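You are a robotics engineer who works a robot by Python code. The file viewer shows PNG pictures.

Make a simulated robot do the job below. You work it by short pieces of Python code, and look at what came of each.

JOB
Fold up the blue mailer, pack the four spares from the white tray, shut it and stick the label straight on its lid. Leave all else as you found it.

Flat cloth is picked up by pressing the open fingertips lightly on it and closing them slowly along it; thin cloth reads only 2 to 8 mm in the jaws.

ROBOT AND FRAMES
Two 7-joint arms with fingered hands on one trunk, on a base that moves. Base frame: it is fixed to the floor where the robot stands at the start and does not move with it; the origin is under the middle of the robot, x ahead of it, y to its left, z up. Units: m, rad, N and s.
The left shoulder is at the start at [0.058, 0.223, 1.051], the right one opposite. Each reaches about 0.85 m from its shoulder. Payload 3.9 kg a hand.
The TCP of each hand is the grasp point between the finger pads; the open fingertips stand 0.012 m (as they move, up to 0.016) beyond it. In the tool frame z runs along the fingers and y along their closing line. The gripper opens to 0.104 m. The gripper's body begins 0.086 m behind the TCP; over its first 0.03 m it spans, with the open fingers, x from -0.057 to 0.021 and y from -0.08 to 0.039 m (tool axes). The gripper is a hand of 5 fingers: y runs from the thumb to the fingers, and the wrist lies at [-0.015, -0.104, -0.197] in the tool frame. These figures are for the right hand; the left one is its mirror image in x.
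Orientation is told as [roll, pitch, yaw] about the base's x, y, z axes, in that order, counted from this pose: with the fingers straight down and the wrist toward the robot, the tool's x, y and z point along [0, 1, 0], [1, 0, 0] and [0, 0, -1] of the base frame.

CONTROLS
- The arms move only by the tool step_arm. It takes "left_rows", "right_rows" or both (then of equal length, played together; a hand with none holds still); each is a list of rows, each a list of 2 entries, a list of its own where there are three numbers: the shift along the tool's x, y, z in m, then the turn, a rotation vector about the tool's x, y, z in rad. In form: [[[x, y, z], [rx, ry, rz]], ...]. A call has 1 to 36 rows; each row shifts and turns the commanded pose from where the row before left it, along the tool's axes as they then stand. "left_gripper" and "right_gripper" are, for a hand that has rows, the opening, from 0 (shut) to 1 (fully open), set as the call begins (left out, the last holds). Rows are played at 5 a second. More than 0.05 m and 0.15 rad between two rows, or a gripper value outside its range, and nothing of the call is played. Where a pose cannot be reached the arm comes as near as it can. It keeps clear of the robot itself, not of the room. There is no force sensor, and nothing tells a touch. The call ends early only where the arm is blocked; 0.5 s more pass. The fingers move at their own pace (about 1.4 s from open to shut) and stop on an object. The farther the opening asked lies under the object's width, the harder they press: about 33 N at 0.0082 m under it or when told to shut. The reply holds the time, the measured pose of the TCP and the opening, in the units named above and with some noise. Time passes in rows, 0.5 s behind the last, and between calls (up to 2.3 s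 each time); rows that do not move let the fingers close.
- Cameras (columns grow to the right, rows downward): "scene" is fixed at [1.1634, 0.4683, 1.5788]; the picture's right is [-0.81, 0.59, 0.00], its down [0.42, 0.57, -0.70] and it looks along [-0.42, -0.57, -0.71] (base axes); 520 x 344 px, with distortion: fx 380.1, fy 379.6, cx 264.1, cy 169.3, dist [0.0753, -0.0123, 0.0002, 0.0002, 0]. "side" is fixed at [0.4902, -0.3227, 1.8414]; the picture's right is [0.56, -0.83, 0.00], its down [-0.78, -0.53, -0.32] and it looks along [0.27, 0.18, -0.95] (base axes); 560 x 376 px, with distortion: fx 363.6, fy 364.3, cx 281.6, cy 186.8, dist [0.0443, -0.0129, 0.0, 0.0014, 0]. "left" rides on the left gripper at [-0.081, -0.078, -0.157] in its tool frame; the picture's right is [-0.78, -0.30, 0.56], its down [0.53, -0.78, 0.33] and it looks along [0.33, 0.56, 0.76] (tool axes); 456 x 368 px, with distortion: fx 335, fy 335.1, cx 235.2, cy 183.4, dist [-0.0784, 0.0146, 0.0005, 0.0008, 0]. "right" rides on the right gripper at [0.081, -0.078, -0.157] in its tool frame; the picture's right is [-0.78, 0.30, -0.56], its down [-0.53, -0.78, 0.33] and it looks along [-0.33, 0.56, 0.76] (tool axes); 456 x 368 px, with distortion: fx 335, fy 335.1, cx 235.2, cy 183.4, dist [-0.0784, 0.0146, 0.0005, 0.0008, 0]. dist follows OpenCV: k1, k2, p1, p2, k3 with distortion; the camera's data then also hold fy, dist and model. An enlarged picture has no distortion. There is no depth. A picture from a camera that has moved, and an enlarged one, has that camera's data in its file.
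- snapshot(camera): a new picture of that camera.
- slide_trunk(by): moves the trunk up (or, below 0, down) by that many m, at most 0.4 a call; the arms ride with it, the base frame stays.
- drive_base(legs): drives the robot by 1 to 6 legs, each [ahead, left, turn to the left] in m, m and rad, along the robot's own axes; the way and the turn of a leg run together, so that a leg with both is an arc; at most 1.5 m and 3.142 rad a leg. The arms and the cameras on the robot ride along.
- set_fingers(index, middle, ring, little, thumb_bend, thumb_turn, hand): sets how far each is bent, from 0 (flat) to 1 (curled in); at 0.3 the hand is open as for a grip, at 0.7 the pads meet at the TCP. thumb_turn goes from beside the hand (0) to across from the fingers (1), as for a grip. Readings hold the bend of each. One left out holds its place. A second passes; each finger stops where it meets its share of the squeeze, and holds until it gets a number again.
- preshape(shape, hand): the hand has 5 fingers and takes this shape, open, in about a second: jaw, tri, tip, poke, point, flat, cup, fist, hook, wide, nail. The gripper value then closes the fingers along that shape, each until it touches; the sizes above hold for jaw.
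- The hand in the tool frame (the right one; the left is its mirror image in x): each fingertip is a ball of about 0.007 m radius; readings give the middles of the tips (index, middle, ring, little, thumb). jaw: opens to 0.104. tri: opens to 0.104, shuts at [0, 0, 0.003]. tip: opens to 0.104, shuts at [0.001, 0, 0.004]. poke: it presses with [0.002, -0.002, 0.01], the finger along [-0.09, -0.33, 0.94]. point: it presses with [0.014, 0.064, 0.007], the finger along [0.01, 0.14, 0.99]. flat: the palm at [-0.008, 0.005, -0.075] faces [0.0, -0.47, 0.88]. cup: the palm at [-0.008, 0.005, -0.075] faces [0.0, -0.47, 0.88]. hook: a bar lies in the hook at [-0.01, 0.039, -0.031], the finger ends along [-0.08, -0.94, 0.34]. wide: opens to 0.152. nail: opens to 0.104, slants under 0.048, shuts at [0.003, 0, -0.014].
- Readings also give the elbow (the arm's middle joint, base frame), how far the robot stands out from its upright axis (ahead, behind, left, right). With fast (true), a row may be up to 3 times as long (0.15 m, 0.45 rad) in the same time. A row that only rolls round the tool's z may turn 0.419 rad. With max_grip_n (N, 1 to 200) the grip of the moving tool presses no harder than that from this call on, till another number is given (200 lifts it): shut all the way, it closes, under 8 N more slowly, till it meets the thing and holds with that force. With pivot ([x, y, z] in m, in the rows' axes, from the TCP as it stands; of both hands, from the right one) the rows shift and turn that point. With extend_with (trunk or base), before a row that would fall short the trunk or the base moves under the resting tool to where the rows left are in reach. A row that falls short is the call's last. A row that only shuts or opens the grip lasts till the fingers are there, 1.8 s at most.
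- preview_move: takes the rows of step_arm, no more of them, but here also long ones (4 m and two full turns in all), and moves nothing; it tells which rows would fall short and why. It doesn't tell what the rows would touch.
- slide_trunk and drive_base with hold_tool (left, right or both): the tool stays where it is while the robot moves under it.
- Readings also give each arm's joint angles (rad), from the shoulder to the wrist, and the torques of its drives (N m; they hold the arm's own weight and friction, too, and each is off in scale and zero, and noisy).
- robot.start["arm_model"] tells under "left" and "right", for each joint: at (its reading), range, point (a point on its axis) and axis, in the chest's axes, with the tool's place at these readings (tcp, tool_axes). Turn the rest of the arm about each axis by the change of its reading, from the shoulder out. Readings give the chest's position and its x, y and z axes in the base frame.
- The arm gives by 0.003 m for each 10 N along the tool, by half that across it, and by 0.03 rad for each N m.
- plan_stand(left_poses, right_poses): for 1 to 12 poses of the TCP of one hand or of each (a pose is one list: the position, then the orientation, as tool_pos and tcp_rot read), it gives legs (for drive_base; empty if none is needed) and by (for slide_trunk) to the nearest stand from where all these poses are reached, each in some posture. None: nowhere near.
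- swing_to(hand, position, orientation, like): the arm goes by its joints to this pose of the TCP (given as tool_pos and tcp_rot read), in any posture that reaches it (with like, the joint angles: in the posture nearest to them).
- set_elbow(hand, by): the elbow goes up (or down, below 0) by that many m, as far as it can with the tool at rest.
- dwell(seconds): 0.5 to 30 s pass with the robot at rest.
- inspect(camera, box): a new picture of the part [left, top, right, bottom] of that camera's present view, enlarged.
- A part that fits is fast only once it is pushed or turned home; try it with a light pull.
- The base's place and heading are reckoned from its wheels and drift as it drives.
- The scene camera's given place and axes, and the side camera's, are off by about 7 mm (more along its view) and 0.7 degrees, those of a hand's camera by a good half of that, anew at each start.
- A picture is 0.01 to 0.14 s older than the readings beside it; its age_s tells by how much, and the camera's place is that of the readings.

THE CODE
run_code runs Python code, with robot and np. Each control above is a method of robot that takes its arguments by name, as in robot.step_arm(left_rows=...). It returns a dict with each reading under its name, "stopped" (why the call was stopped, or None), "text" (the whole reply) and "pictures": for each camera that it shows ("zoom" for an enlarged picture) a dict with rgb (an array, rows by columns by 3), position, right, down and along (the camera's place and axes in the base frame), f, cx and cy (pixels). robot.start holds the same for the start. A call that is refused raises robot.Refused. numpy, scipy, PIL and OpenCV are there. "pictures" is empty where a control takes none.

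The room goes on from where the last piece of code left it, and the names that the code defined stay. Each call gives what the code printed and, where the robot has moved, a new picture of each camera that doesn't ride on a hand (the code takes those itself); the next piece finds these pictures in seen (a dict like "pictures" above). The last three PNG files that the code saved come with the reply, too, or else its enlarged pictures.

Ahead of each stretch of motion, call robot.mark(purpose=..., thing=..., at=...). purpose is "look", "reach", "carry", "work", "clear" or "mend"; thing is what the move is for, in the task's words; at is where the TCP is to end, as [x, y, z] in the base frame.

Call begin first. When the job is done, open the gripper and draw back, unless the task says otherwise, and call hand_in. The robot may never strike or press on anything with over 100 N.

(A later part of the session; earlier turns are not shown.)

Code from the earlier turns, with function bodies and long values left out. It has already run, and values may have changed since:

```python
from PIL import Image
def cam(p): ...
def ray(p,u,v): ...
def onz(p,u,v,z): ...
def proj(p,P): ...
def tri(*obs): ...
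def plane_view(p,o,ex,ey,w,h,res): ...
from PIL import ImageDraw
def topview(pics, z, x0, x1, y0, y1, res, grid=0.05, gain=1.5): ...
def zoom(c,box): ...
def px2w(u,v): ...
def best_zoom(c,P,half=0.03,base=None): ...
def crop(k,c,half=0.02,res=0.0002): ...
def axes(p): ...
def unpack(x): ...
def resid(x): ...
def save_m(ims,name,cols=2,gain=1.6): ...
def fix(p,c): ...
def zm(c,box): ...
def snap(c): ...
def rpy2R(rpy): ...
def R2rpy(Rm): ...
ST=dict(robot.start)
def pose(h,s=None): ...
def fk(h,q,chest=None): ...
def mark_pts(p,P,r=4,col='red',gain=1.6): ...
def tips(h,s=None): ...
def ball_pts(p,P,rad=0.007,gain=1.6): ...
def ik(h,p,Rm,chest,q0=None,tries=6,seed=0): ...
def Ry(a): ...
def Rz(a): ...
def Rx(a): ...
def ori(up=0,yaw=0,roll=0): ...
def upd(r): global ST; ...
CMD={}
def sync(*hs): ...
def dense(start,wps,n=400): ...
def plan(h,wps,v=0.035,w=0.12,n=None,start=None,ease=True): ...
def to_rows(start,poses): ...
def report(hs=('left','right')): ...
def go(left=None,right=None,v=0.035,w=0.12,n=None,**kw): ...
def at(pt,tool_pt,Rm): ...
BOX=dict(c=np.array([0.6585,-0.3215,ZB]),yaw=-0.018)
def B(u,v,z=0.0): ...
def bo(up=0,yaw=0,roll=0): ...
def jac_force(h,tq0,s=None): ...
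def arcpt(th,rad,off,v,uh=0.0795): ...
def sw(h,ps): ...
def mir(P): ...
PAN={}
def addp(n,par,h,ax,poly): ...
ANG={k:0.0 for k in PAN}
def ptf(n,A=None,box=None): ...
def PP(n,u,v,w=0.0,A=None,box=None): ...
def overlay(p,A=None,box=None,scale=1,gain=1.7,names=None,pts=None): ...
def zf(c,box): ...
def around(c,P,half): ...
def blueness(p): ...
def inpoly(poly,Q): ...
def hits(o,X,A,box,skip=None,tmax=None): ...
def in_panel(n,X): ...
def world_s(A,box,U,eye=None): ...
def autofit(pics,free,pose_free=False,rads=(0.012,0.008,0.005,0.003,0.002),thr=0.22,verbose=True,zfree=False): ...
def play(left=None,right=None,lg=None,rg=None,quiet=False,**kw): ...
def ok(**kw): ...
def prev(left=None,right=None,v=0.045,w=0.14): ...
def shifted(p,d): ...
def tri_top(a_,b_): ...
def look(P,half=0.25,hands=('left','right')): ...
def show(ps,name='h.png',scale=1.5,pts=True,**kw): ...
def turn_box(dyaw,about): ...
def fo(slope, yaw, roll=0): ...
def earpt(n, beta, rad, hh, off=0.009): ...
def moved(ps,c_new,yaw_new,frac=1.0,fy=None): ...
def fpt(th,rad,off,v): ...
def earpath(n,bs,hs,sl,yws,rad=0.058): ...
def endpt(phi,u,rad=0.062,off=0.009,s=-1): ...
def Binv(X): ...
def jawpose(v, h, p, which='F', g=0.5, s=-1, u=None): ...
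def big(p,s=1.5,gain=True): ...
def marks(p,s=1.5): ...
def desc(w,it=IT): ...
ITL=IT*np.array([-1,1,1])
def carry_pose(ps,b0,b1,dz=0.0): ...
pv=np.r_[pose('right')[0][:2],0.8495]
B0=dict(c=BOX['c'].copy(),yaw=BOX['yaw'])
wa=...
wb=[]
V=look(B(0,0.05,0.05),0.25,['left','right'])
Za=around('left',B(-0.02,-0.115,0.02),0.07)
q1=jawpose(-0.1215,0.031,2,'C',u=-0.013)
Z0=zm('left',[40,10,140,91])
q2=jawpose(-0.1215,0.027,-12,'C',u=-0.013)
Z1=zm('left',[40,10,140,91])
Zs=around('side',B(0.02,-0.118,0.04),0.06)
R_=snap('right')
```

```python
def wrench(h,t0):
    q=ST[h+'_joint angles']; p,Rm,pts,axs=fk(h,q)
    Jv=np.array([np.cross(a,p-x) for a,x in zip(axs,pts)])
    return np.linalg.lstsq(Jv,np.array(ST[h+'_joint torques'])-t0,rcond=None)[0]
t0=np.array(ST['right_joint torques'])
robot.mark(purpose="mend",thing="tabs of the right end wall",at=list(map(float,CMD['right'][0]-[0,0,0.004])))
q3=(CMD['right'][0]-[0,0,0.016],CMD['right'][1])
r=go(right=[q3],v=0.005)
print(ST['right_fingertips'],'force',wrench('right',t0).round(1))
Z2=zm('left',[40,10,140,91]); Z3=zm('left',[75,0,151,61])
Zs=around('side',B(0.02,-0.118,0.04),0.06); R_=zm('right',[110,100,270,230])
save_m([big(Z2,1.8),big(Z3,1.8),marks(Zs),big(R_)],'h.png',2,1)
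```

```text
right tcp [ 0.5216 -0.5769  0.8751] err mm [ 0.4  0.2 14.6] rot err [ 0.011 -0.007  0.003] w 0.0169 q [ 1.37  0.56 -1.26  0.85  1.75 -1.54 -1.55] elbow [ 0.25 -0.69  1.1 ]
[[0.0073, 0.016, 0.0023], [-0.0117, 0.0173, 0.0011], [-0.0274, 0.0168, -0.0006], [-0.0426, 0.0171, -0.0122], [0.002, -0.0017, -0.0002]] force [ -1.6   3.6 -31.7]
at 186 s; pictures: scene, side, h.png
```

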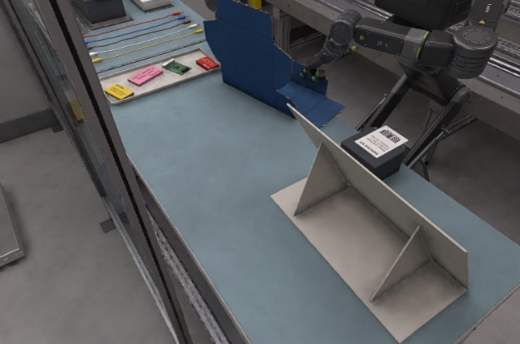

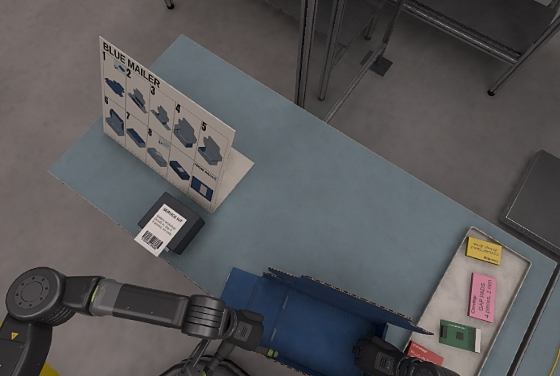

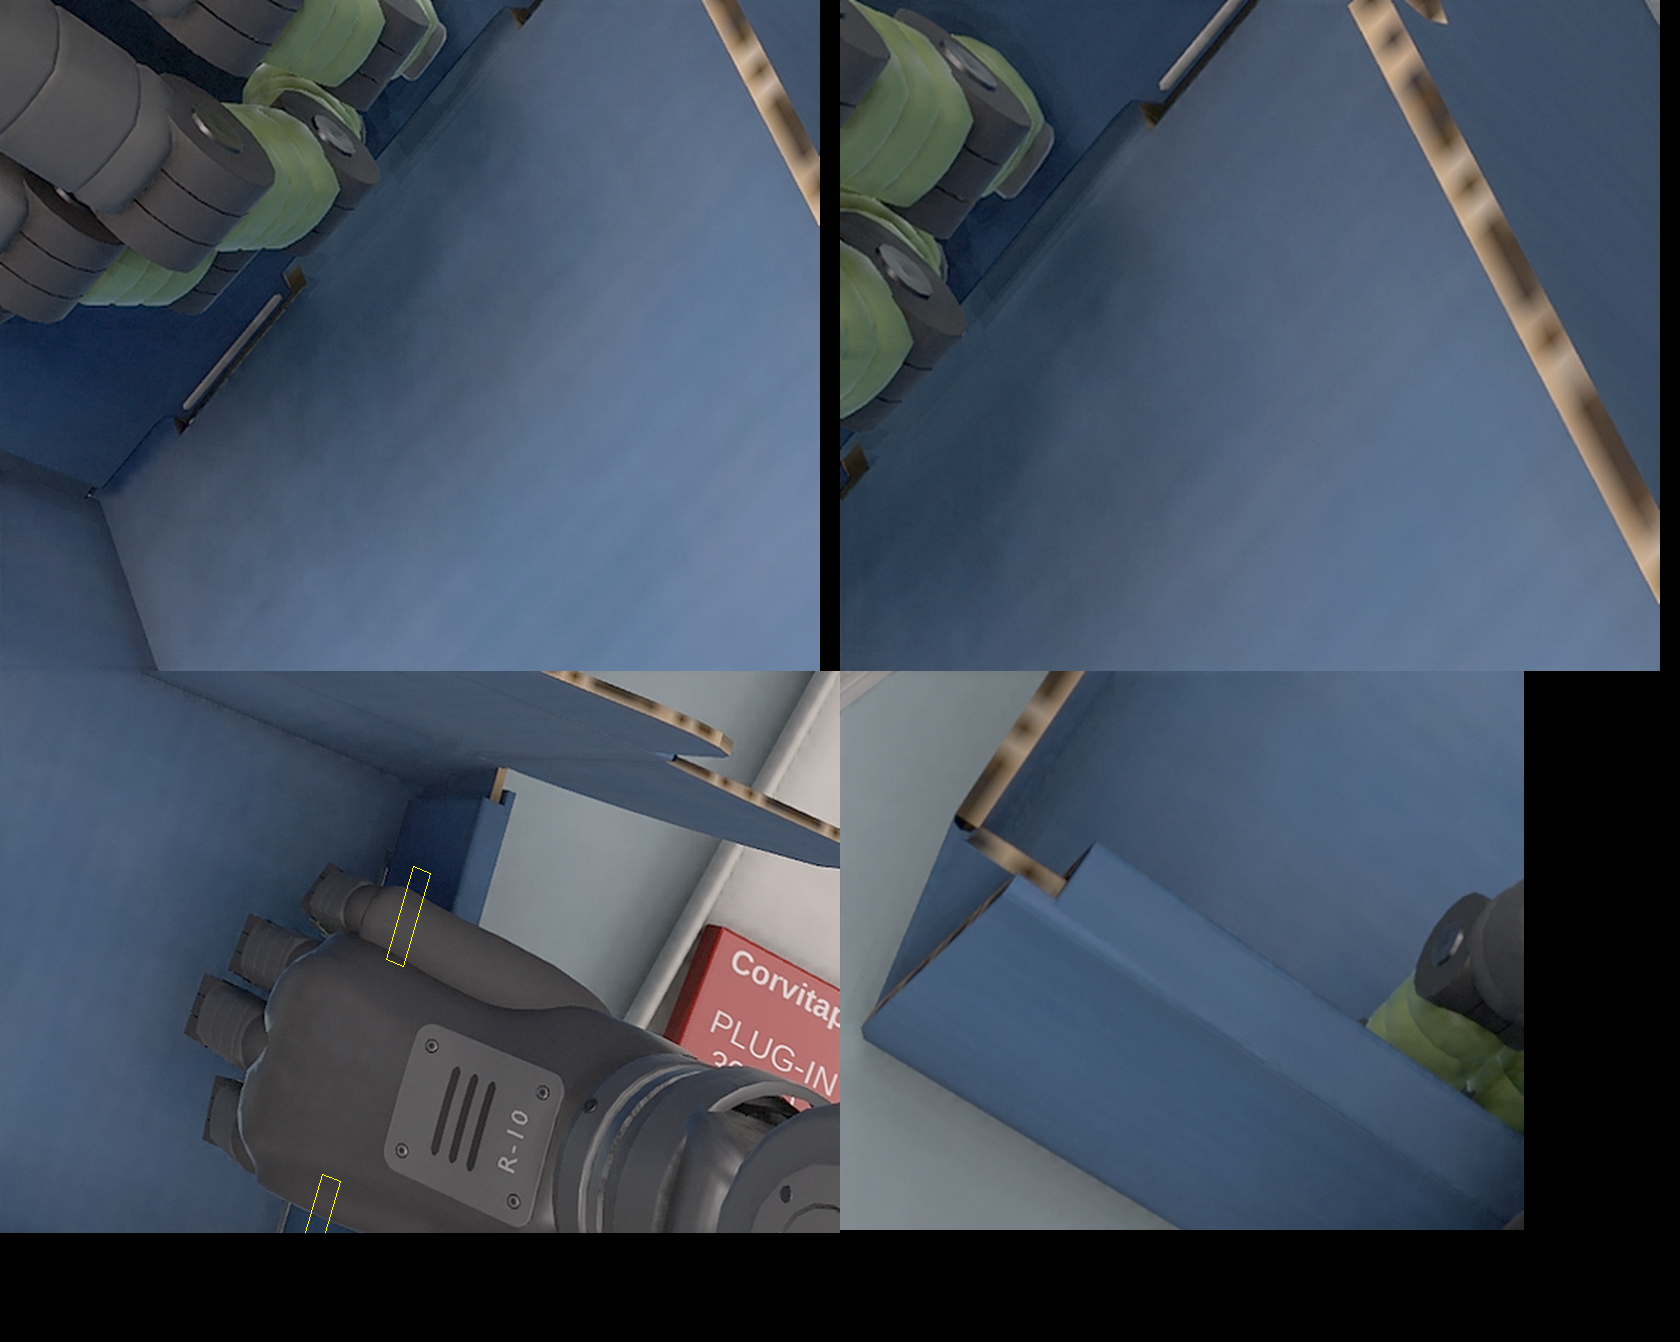

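```python
BOX['c']=BOX['c']+Rz(BOX['yaw'])@np.array([0,0.007,0])
V=look(B(0,0.0,0.04),0.2,['left','right'])
autofit(V,['back','front','lid','outR'],pose_free=True,rads=(0.005,0.003,0.002))
Zs=around('side',B(0.0,-0.118,0.0),0.02)
Z3=zm('left',[45,28,121,89])
def crop(p,P,half,s):
    uv=proj(p,np.array([P]))[0]; x0,y0=int(uv[0]-half),int(uv[1]-half); x0=max(0,x0); y0=max(0,min(y0,p['rgb'].shape[0]-2*half))
    a=p['rgb'][y0:y0+2*half,x0:x0+2*half].astype(float); a=255*(a/255)**0.55
    return np.array(Image.fromarray(a.astype('uint8')).resize((a.shape[1]*s,a.shape[0]*s),Image.BICUBIC)),(x0,y0)
c1,o1=crop(Zs,B(-0.04,-0.117),50,7); c2,o2=crop(Zs,B(0.055,-0.117),50,7); c3,o3=crop(Z3,B(0.042,-0.117),80,5)
save_m([c1,c2,c3,marks(Zs)],'h.png',2,1); print(o1,o2,o3,Binv(Z3['position']),Binv(Zs['position']),Z3['f'],Zs['f'])
```

```text
fit {'back': (86.0, 38), 'front': (85.1, 34), 'lid': (3.1, 2), 'outR': (90.3, 18)} box [ 0.5053 -0.4492  0.8495] 0.224 n [114, 62, 55, 26] med mm 0.49
(202, 275) (269, 74) (50, 62) [-0.14443595  0.2395952   0.21774226] [0.01088875 0.12137767 0.98872379] 1849.6 2197.0
at 186 s; pictures: h.png
```

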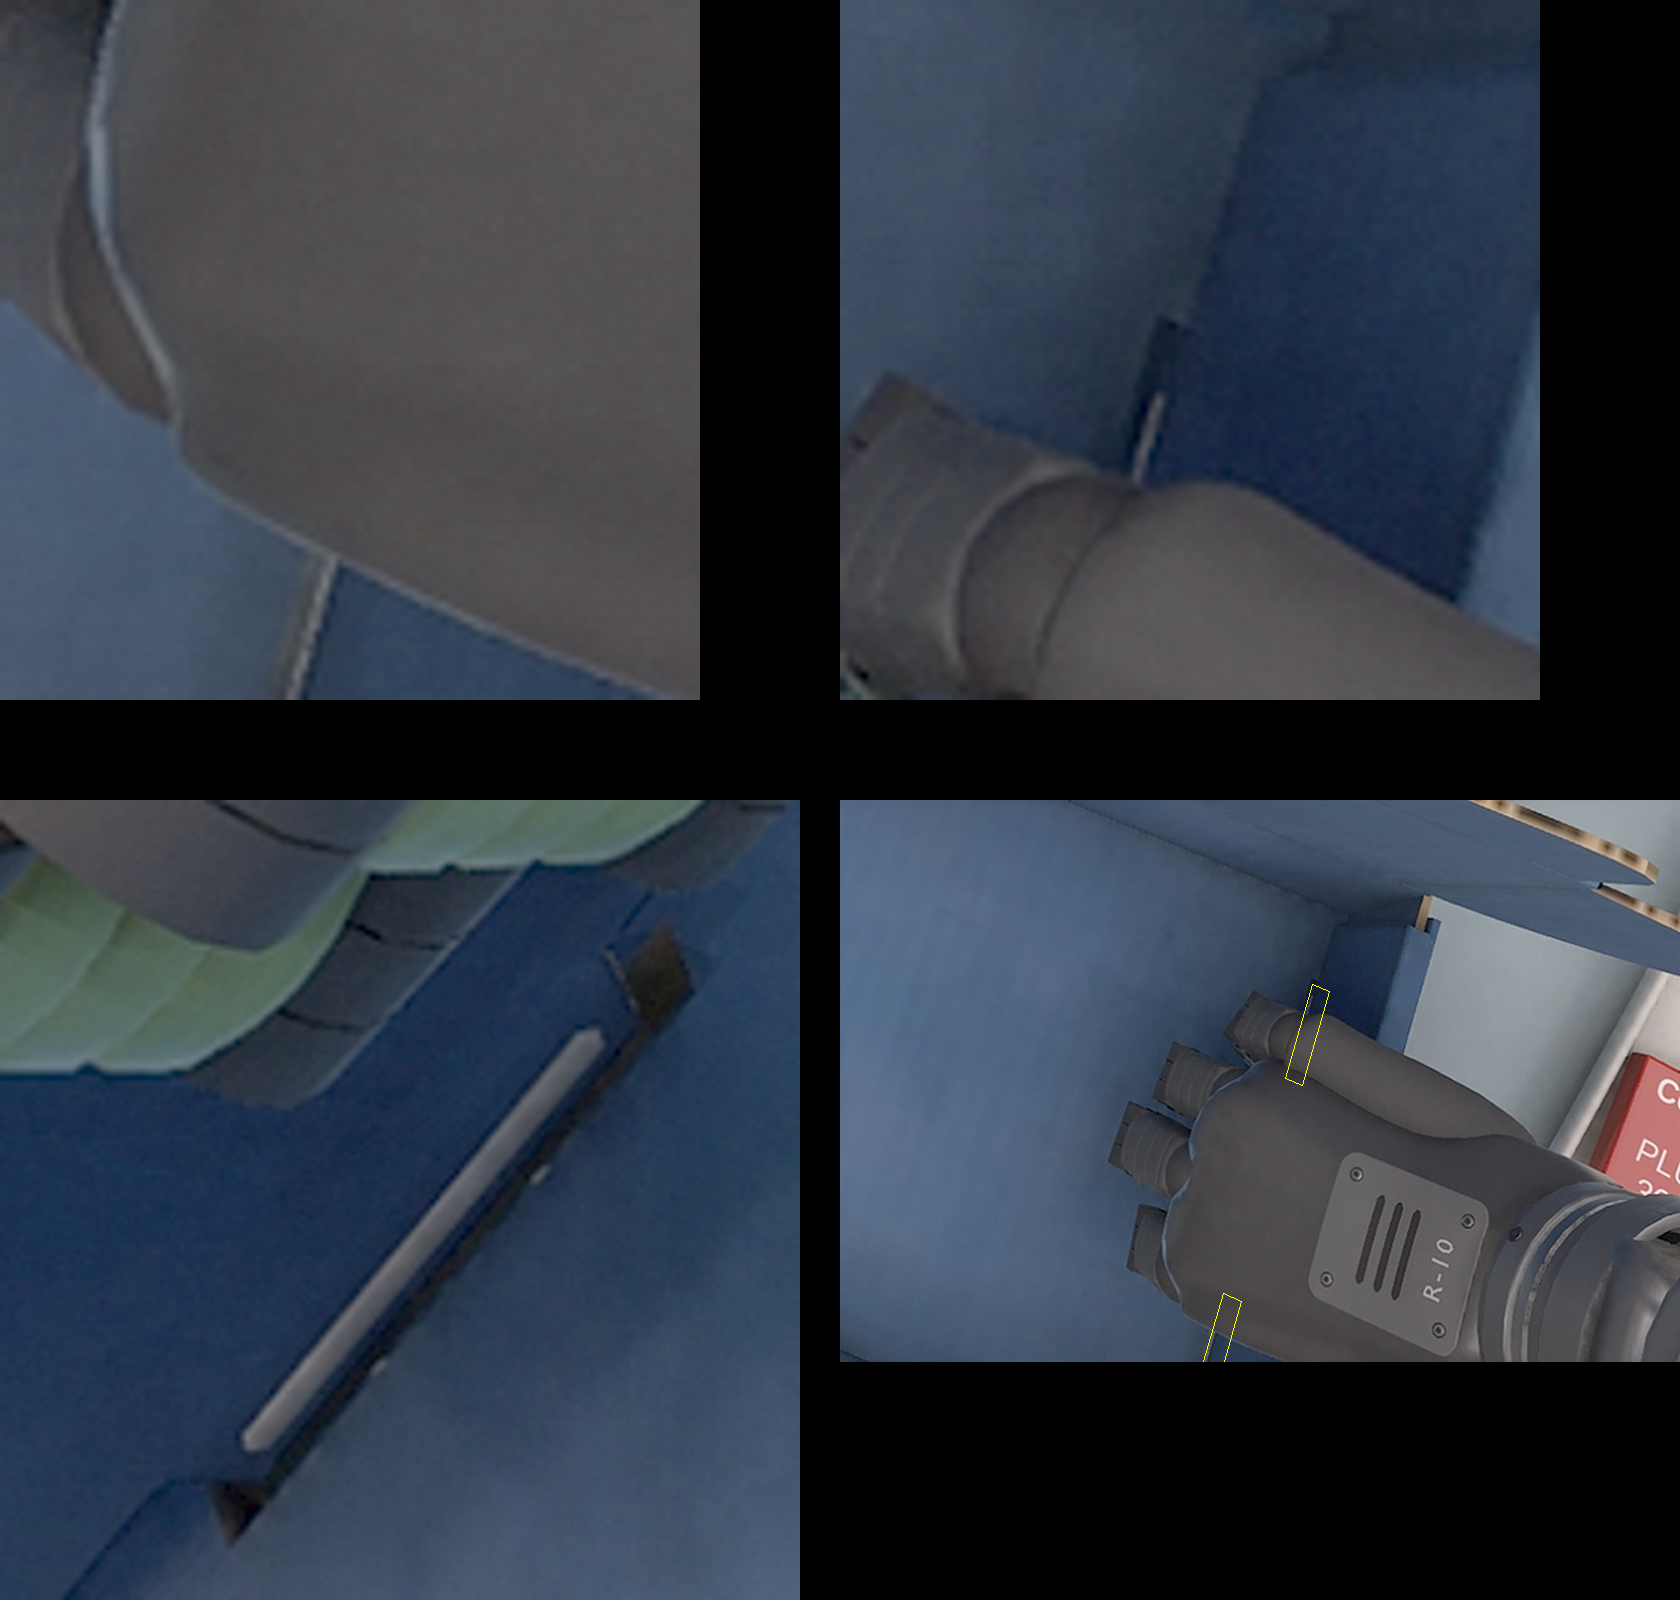

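```python
Zs=around('side',B(0.03,0.20,0.0),0.11)
Zs2=around('side',B(0.045,0.245,0.0),0.05); Zs3=around('side',B(0.045,0.15,0.0),0.05)
def boxview(p,u0,u1,v0,v1,res,h=0.0):
    ex=Rz(BOX['yaw'])@np.array([0,-1,0.]); ey=Rz(BOX['yaw'])@np.array([-1,0,0.])
    return plane_view(p,B(u1,v1,h),ex,ey,v1-v0,u1-u0,res)
im=boxview(Zs,0.0,0.09,0.10,0.30,0.000125).astype(float); im=(255*(im/255)**0.55).astype('uint8')
I_=Image.fromarray(im); d=ImageDraw.Draw(I_)
for v in np.arange(0.11,0.30,0.01): x=(0.30-v)/0.000125; d.line([(x,0),(x,15)],fill=(255,255,0)); d.text((x+2,16),f'{v:.2f}',fill=(255,255,0))
R2=zm('right',[125,125,201,186])
save_m([np.array(I_),big(R2,1.8)],'h.png',1,1)
g=boxview(Zs,-0.02,0.02,0.10,0.30,0.000125).astype(float).sum(2).mean(0)
from scipy.ndimage import gaussian_filter1d as gf
dd=g-gf(g,25); vs=0.30-np.arange(len(g))*0.000125
for i in range(5,len(g)-5):
    if dd[i]==dd[max(0,i-12):i+13].min() and dd[i]<-1.0: print(round(vs[i],4),round(dd[i],1))
```

```text
0.296 -2.0
0.2931 -1.4
0.2798 -31.2
0.2699 -2.2
0.2628 -3.4
0.2539 -3.6
0.2471 -1.8
0.2381 -2.7
0.2315 -2.9
0.2226 -2.0
0.2159 -3.2
0.2085 -2.9
0.2062 -15.8
0.1995 -5.6
0.1897 -2.6
0.1829 -2.1
0.1806 -2.2
0.1737 -1.7
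0.1671 -1.6
0.1579 -4.9
0.1445 -2.1
0.136 -2.7
0.1242 -18.2
0.1115 -2.6
0.1034 -2.6
at 186 s; pictures: h.png
```

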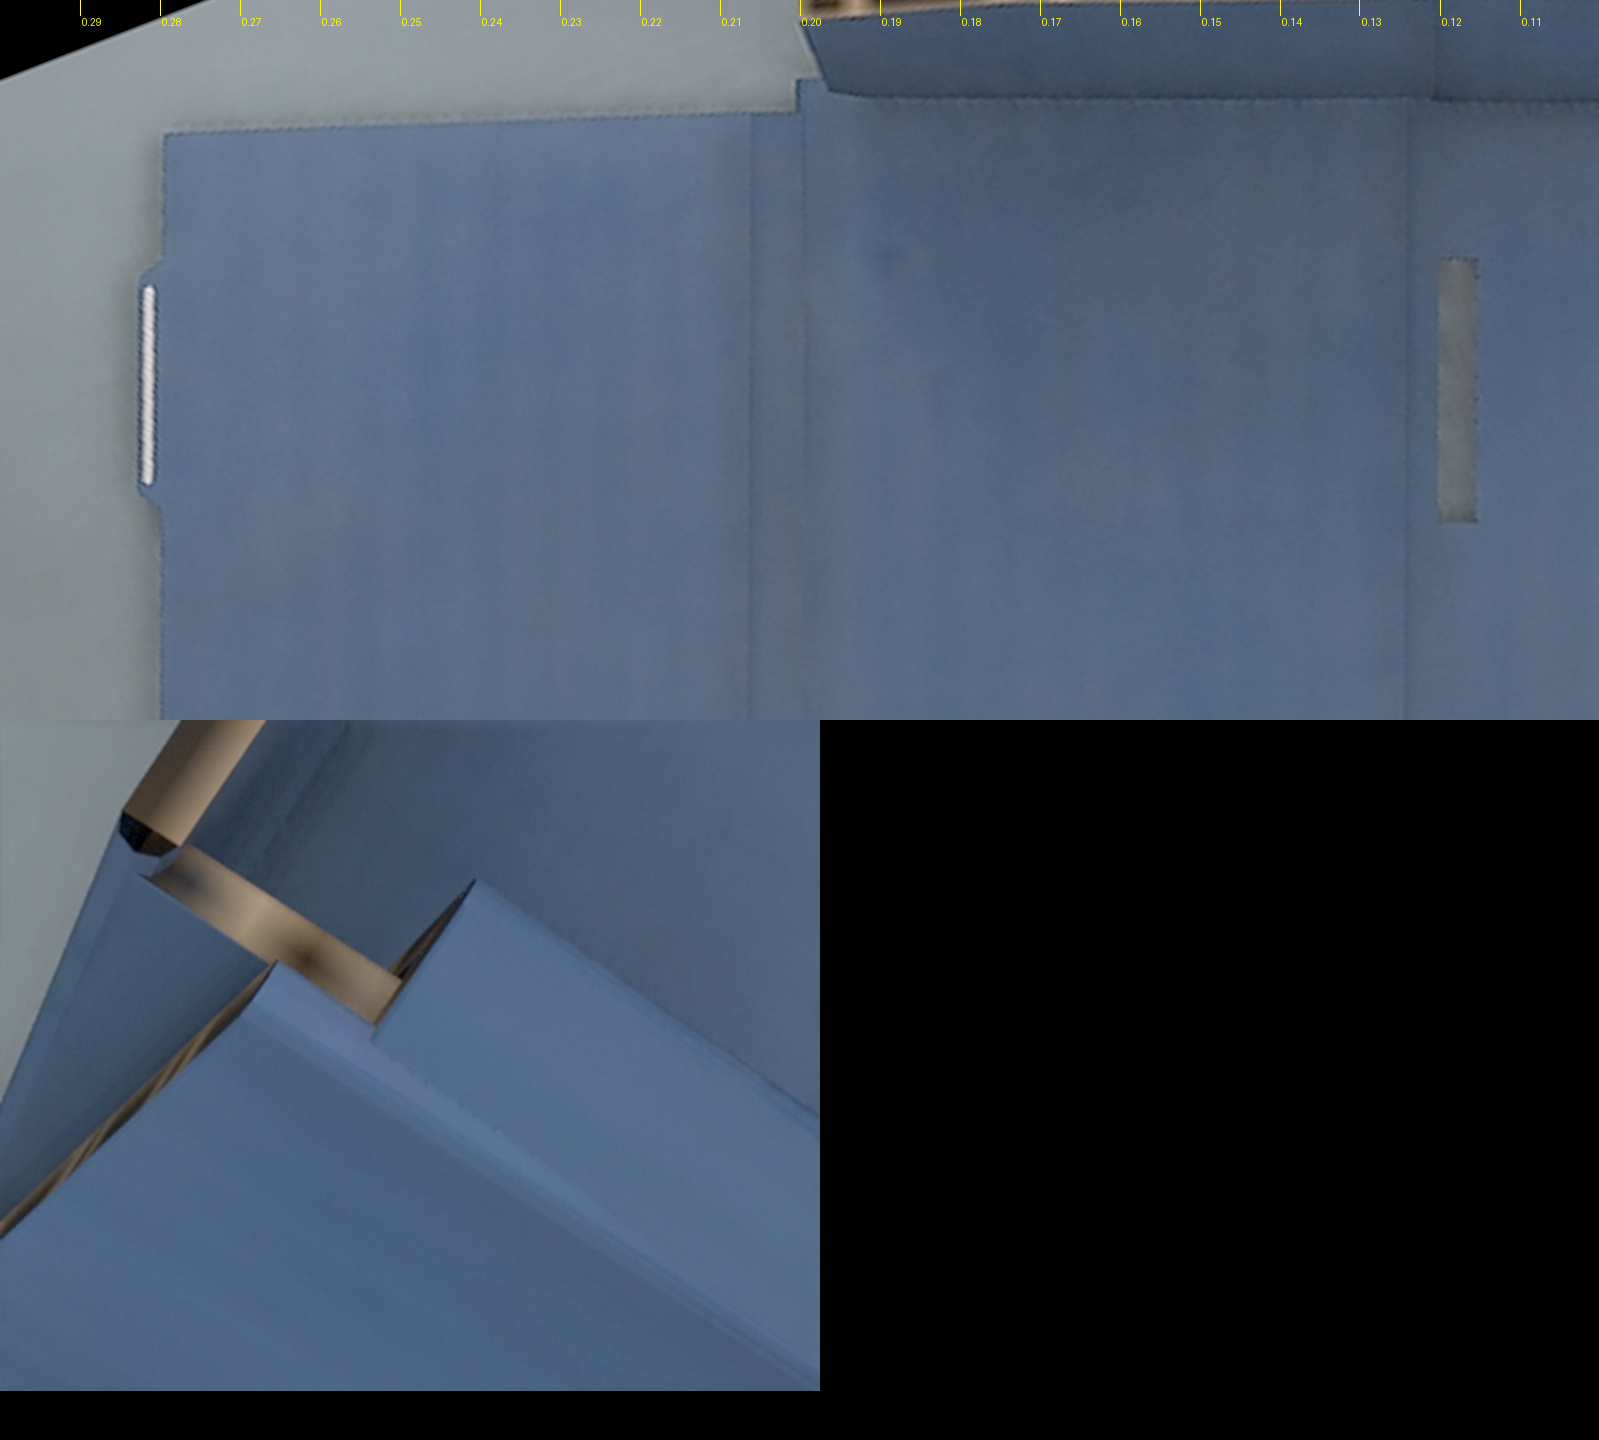

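```python
def tabview():
    Z=zm('left',[45,28,121,89]); return crop(Z,B(0.042,-0.117),80,5)[0]
c0=tabview()
r=play(right=[CMD['right']]*4,rg=0.0,max_grip_n=10)
print(ST['right_fingertips'],'force',wrench('right',t0).round(1))
c1=tabview(); R2=zm('right',[110,110,210,191]); Zs=around('side',B(0.0,-0.118,0.0),0.02)
save_m([c0,c1,big(R2,1.6),big(Zs,1.4)],'h.png',2,1)
```

```text
right tcp [ 0.5223 -0.5756  0.8662] err mm [1.1 1.5 5.7] rot err [ 0.005 -0.002  0.003] w 0.017 q [ 1.36  0.56 -1.27  0.85  1.74 -1.53 -1.55] elbow [ 0.25 -0.69  1.1 ]
[[0.0064, 0.0171, 0.0035], [-0.0112, 0.0177, 0.0035], [-0.0284, 0.0178, -0.0001], [-0.0415, 0.0186, -0.0117], [0.0011, -0.0032, 0.001]] force [  0.1   0.8 -13.8]
at 187 s; pictures: scene, side, h.png
```

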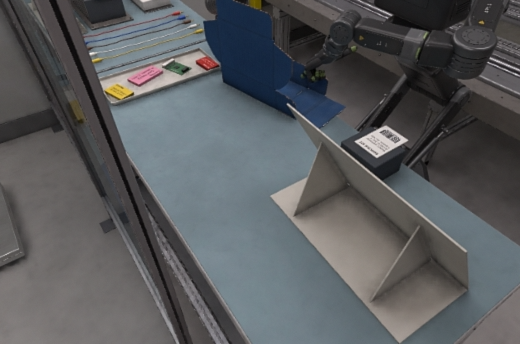

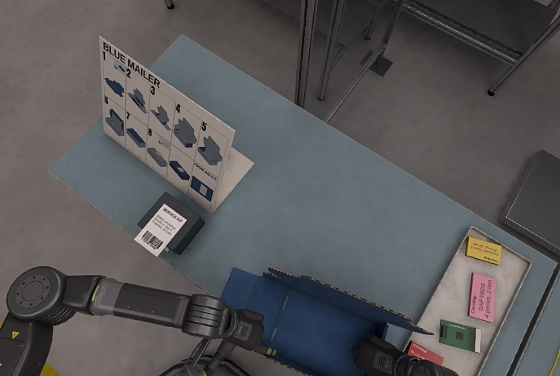

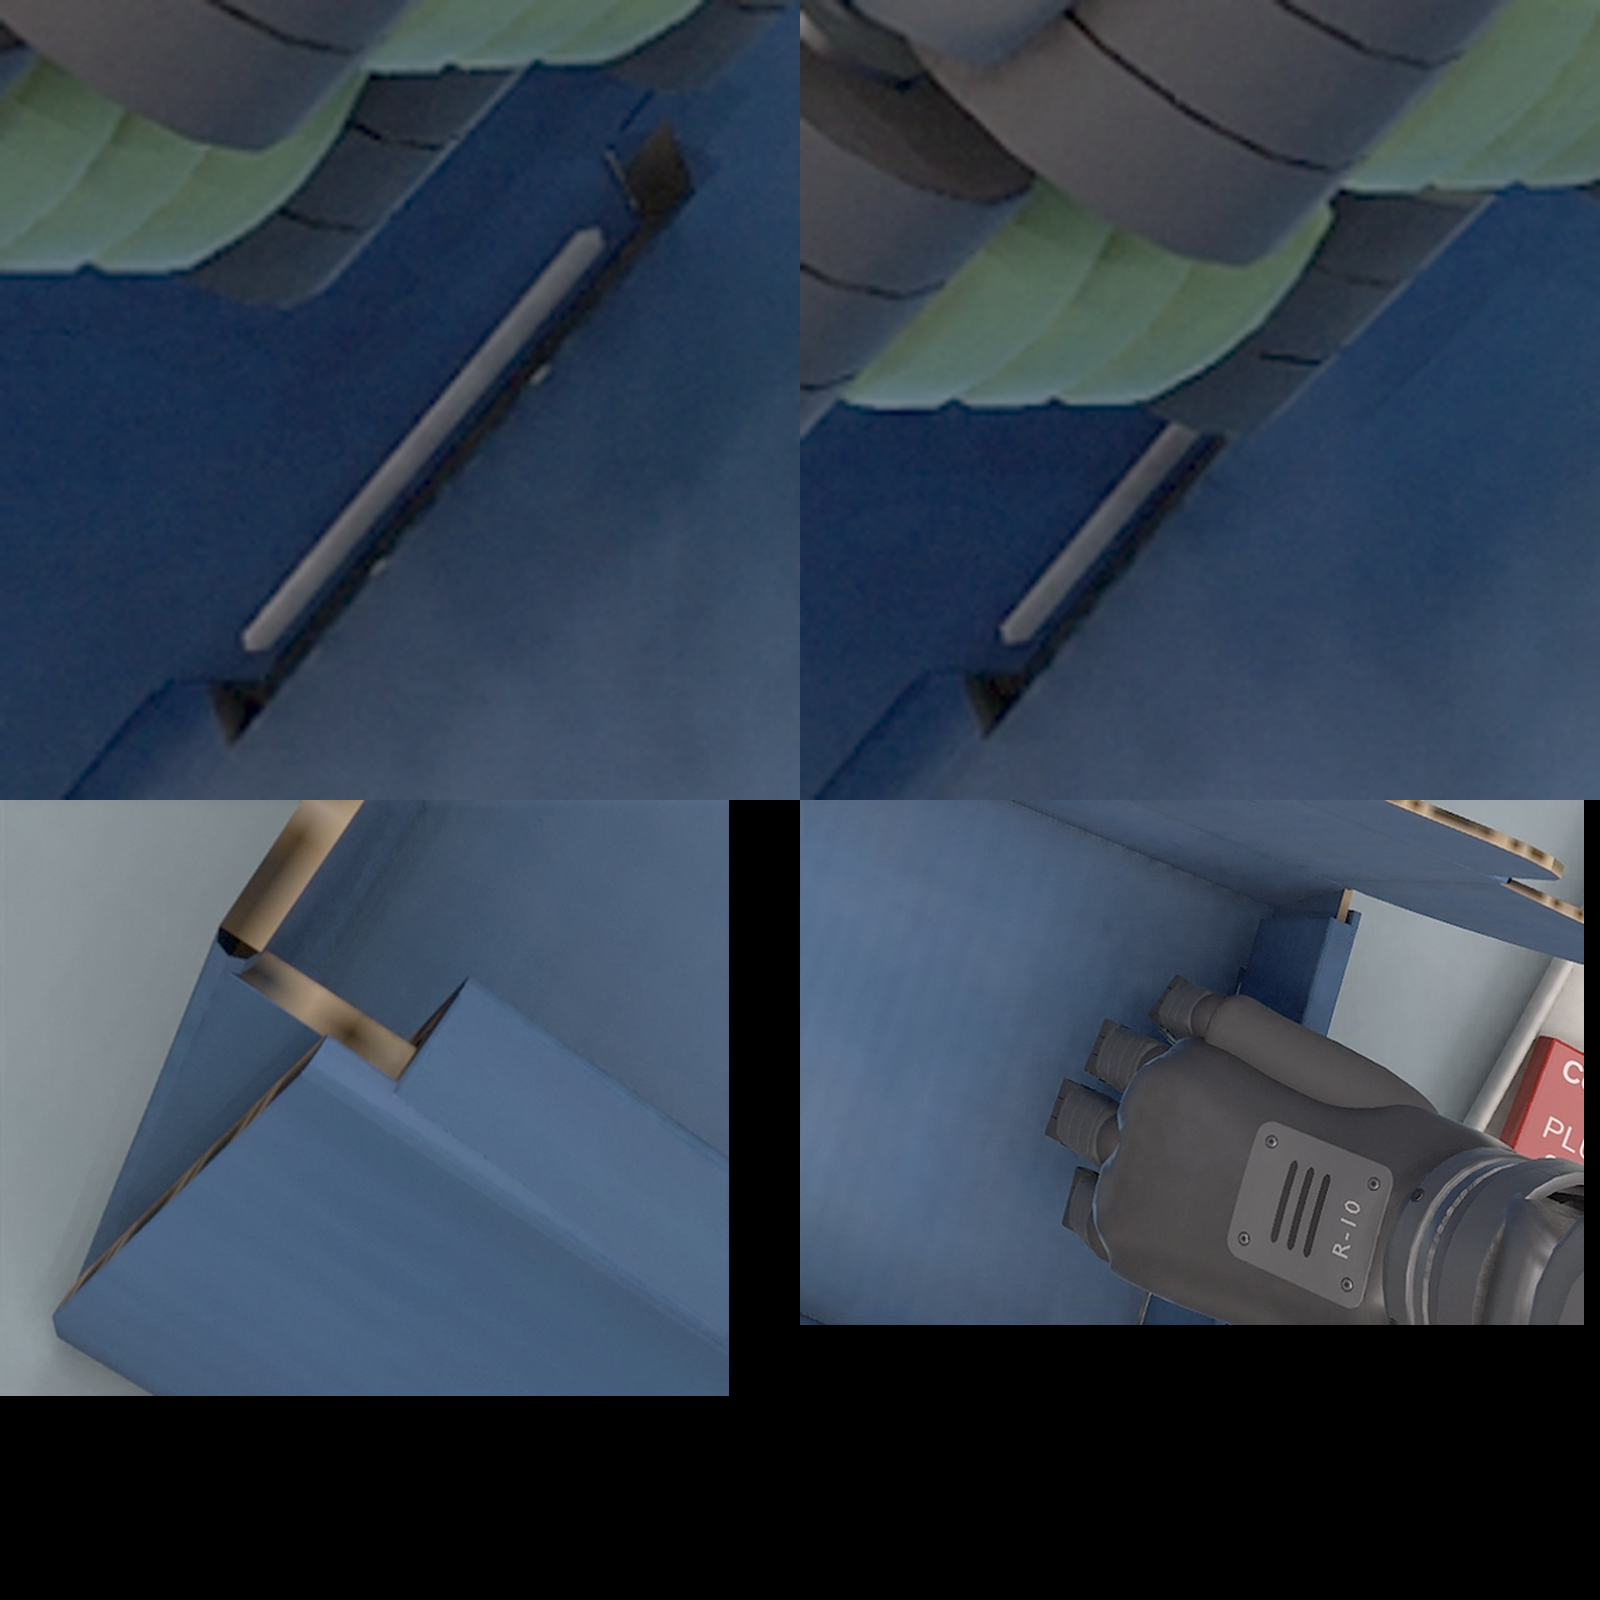

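```python
robot.mark(purpose="clear",thing="right end wall of the mailer",at=list(map(float,pose('right')[0])))
q4=(CMD['right'][0]+[0,0,0.007],CMD['right'][1])
r=play(right=[q4,q4],rg=0.3)
print(ST['right_fingertips'],'force',wrench('right',t0).round(1))
c2=tabview(); R2=zm('right',[110,110,210,191]); Zs=around('side',B(0.0,-0.118,0.0),0.02)
save_m([c1,c2,big(R2,1.6),big(Zs,1.4)],'h.png',2,1)
```

```text
right tcp [ 0.5204 -0.5782  0.8682] err mm [-0.8 -1.1  0.7] rot err [-0.003  0.     0.001] w 0.0281 q [ 1.36  0.56 -1.27  0.87  1.74 -1.53 -1.53] elbow [ 0.25 -0.69  1.1 ]
[[0.0051, 0.0235, 0.0033], [-0.0109, 0.0239, 0.0029], [-0.0278, 0.0232, -0.0001], [-0.0412, 0.0238, -0.0119], [0.0016, -0.013, 0.0024]] force [-2.   0.6 -1.7]
at 188 s; pictures: scene, side, h.png
```

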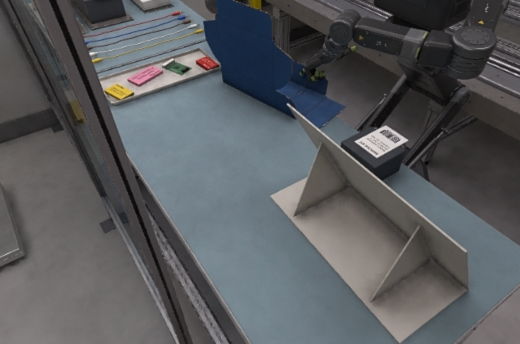

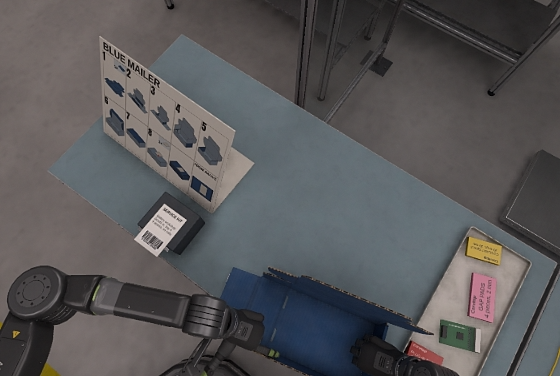

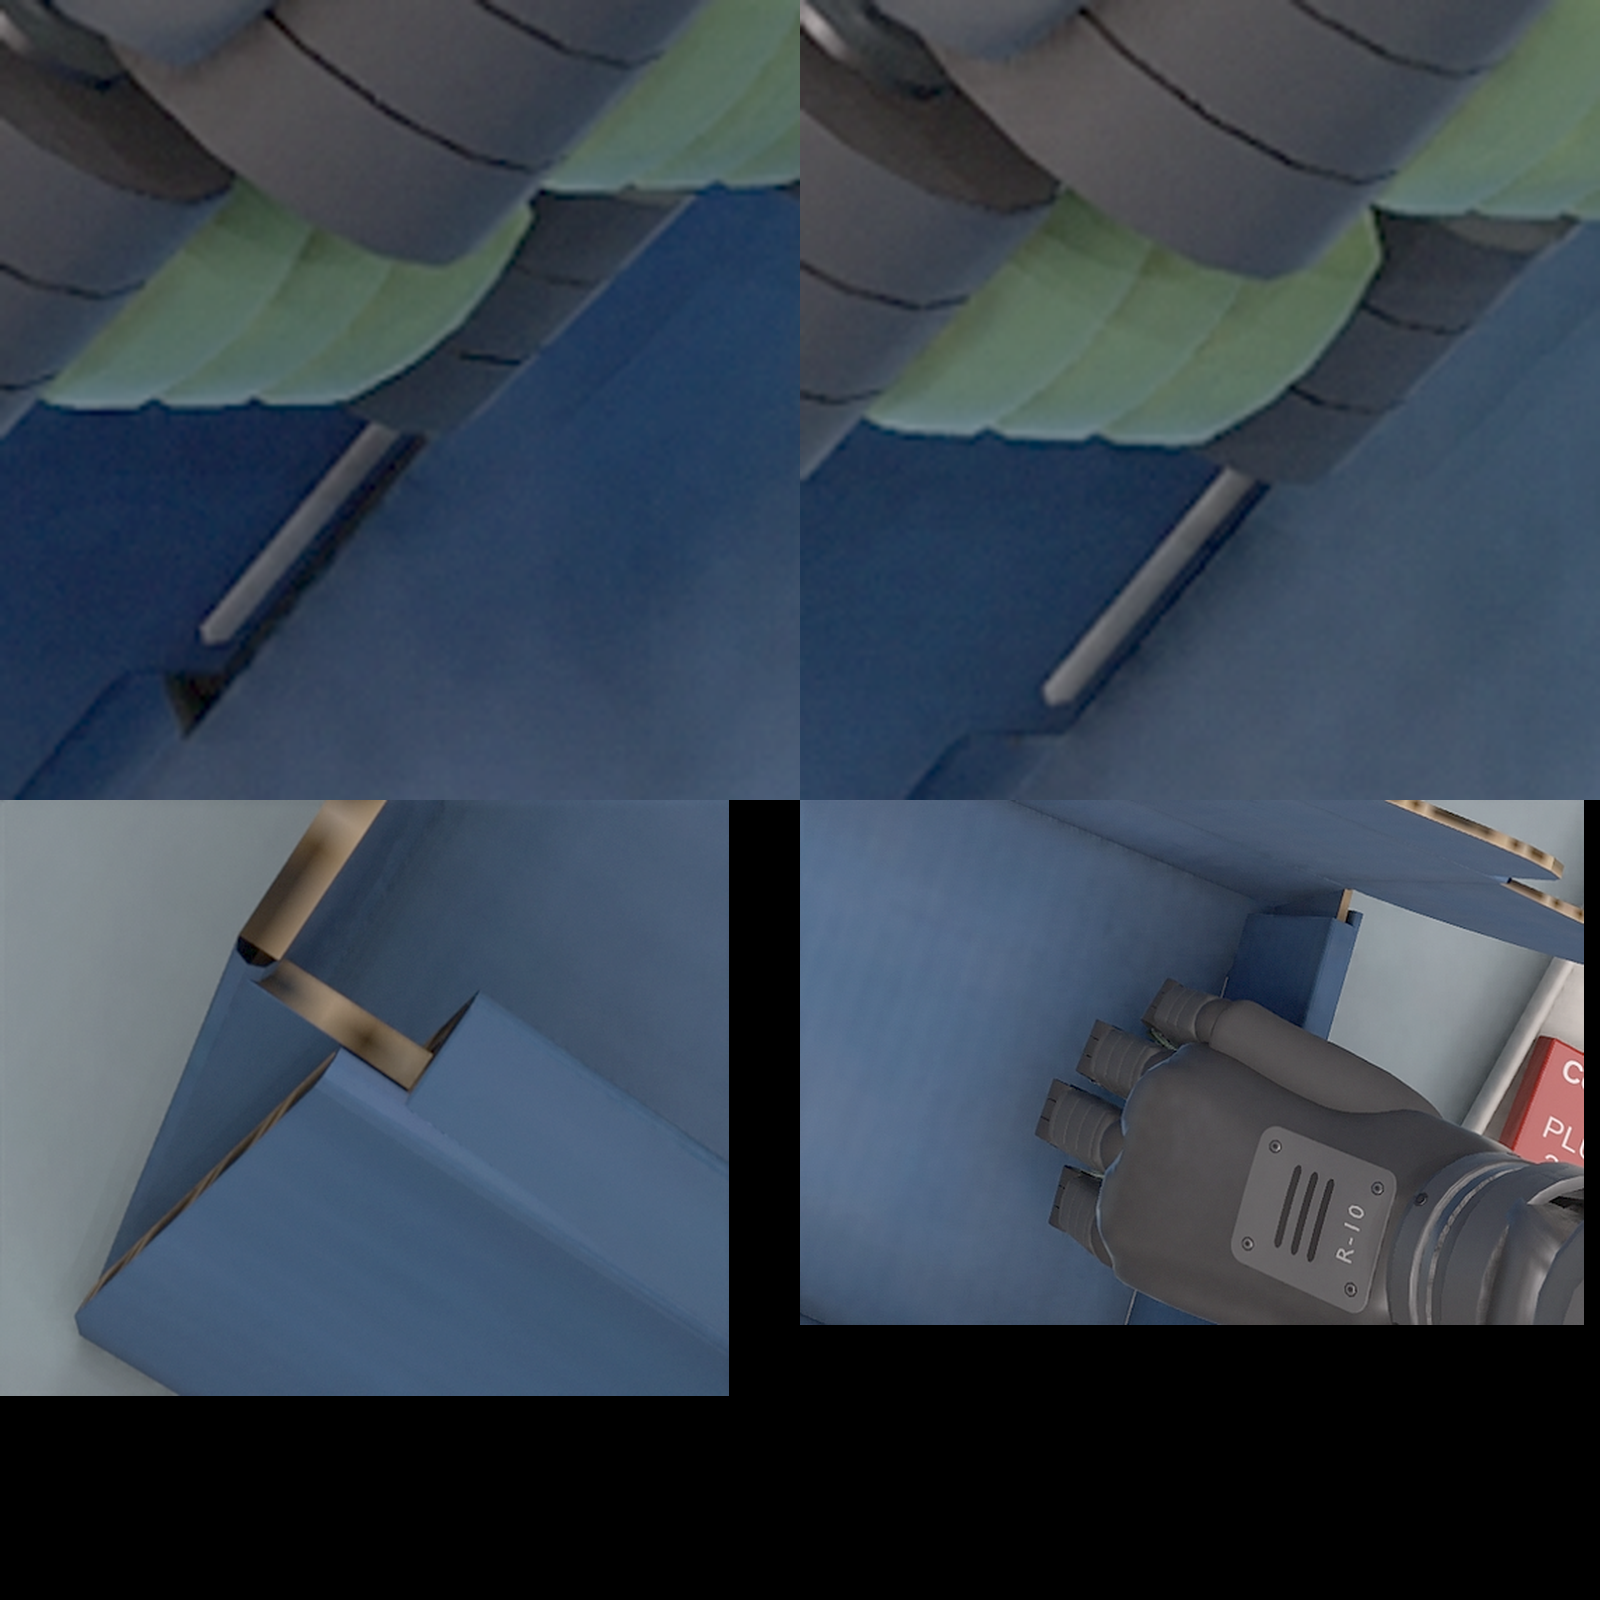

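```python
Zb1=zm('side',[95,55,170,125]); Zb2=zm('side',[150,95,235,175])
def panelview(p,n,u0,u1,v0,v1,res,w=0.0):
    Rm,t=ptf(n); return plane_view(p,PP(n,u1,v1,w),Rm@np.array([0,-1.,0]),Rm@np.array([-1.,0,0]),v1-v0,u1-u0,res)
Zc=around('scene',B(0.08,0.16,0.04),0.06)
im=panelview(Zc,'back',0.07,0.17,0.09,0.21,0.00015,w=-0.001).astype(float); im=(255*(im/255)**0.55).astype('uint8')
I_=Image.fromarray(im); d=ImageDraw.Draw(I_)
q=[((0.21-abs(v))/0.00015,(0.17-u)/0.00015) for u,v in PAN['beL']['poly']]; d.line(q+q[:1],fill=(255,255,0))
d.line([(400,(0.17-0.1545)/0.00015),(800,(0.17-0.1545)/0.00015)],fill=(255,0,0))
save_m([big(Zb1,1.5),big(Zb2,1.5),np.array(I_),big(Zc,1.5)],'h.png',2,1)
```

```text
at 188 s; pictures: h.png
```

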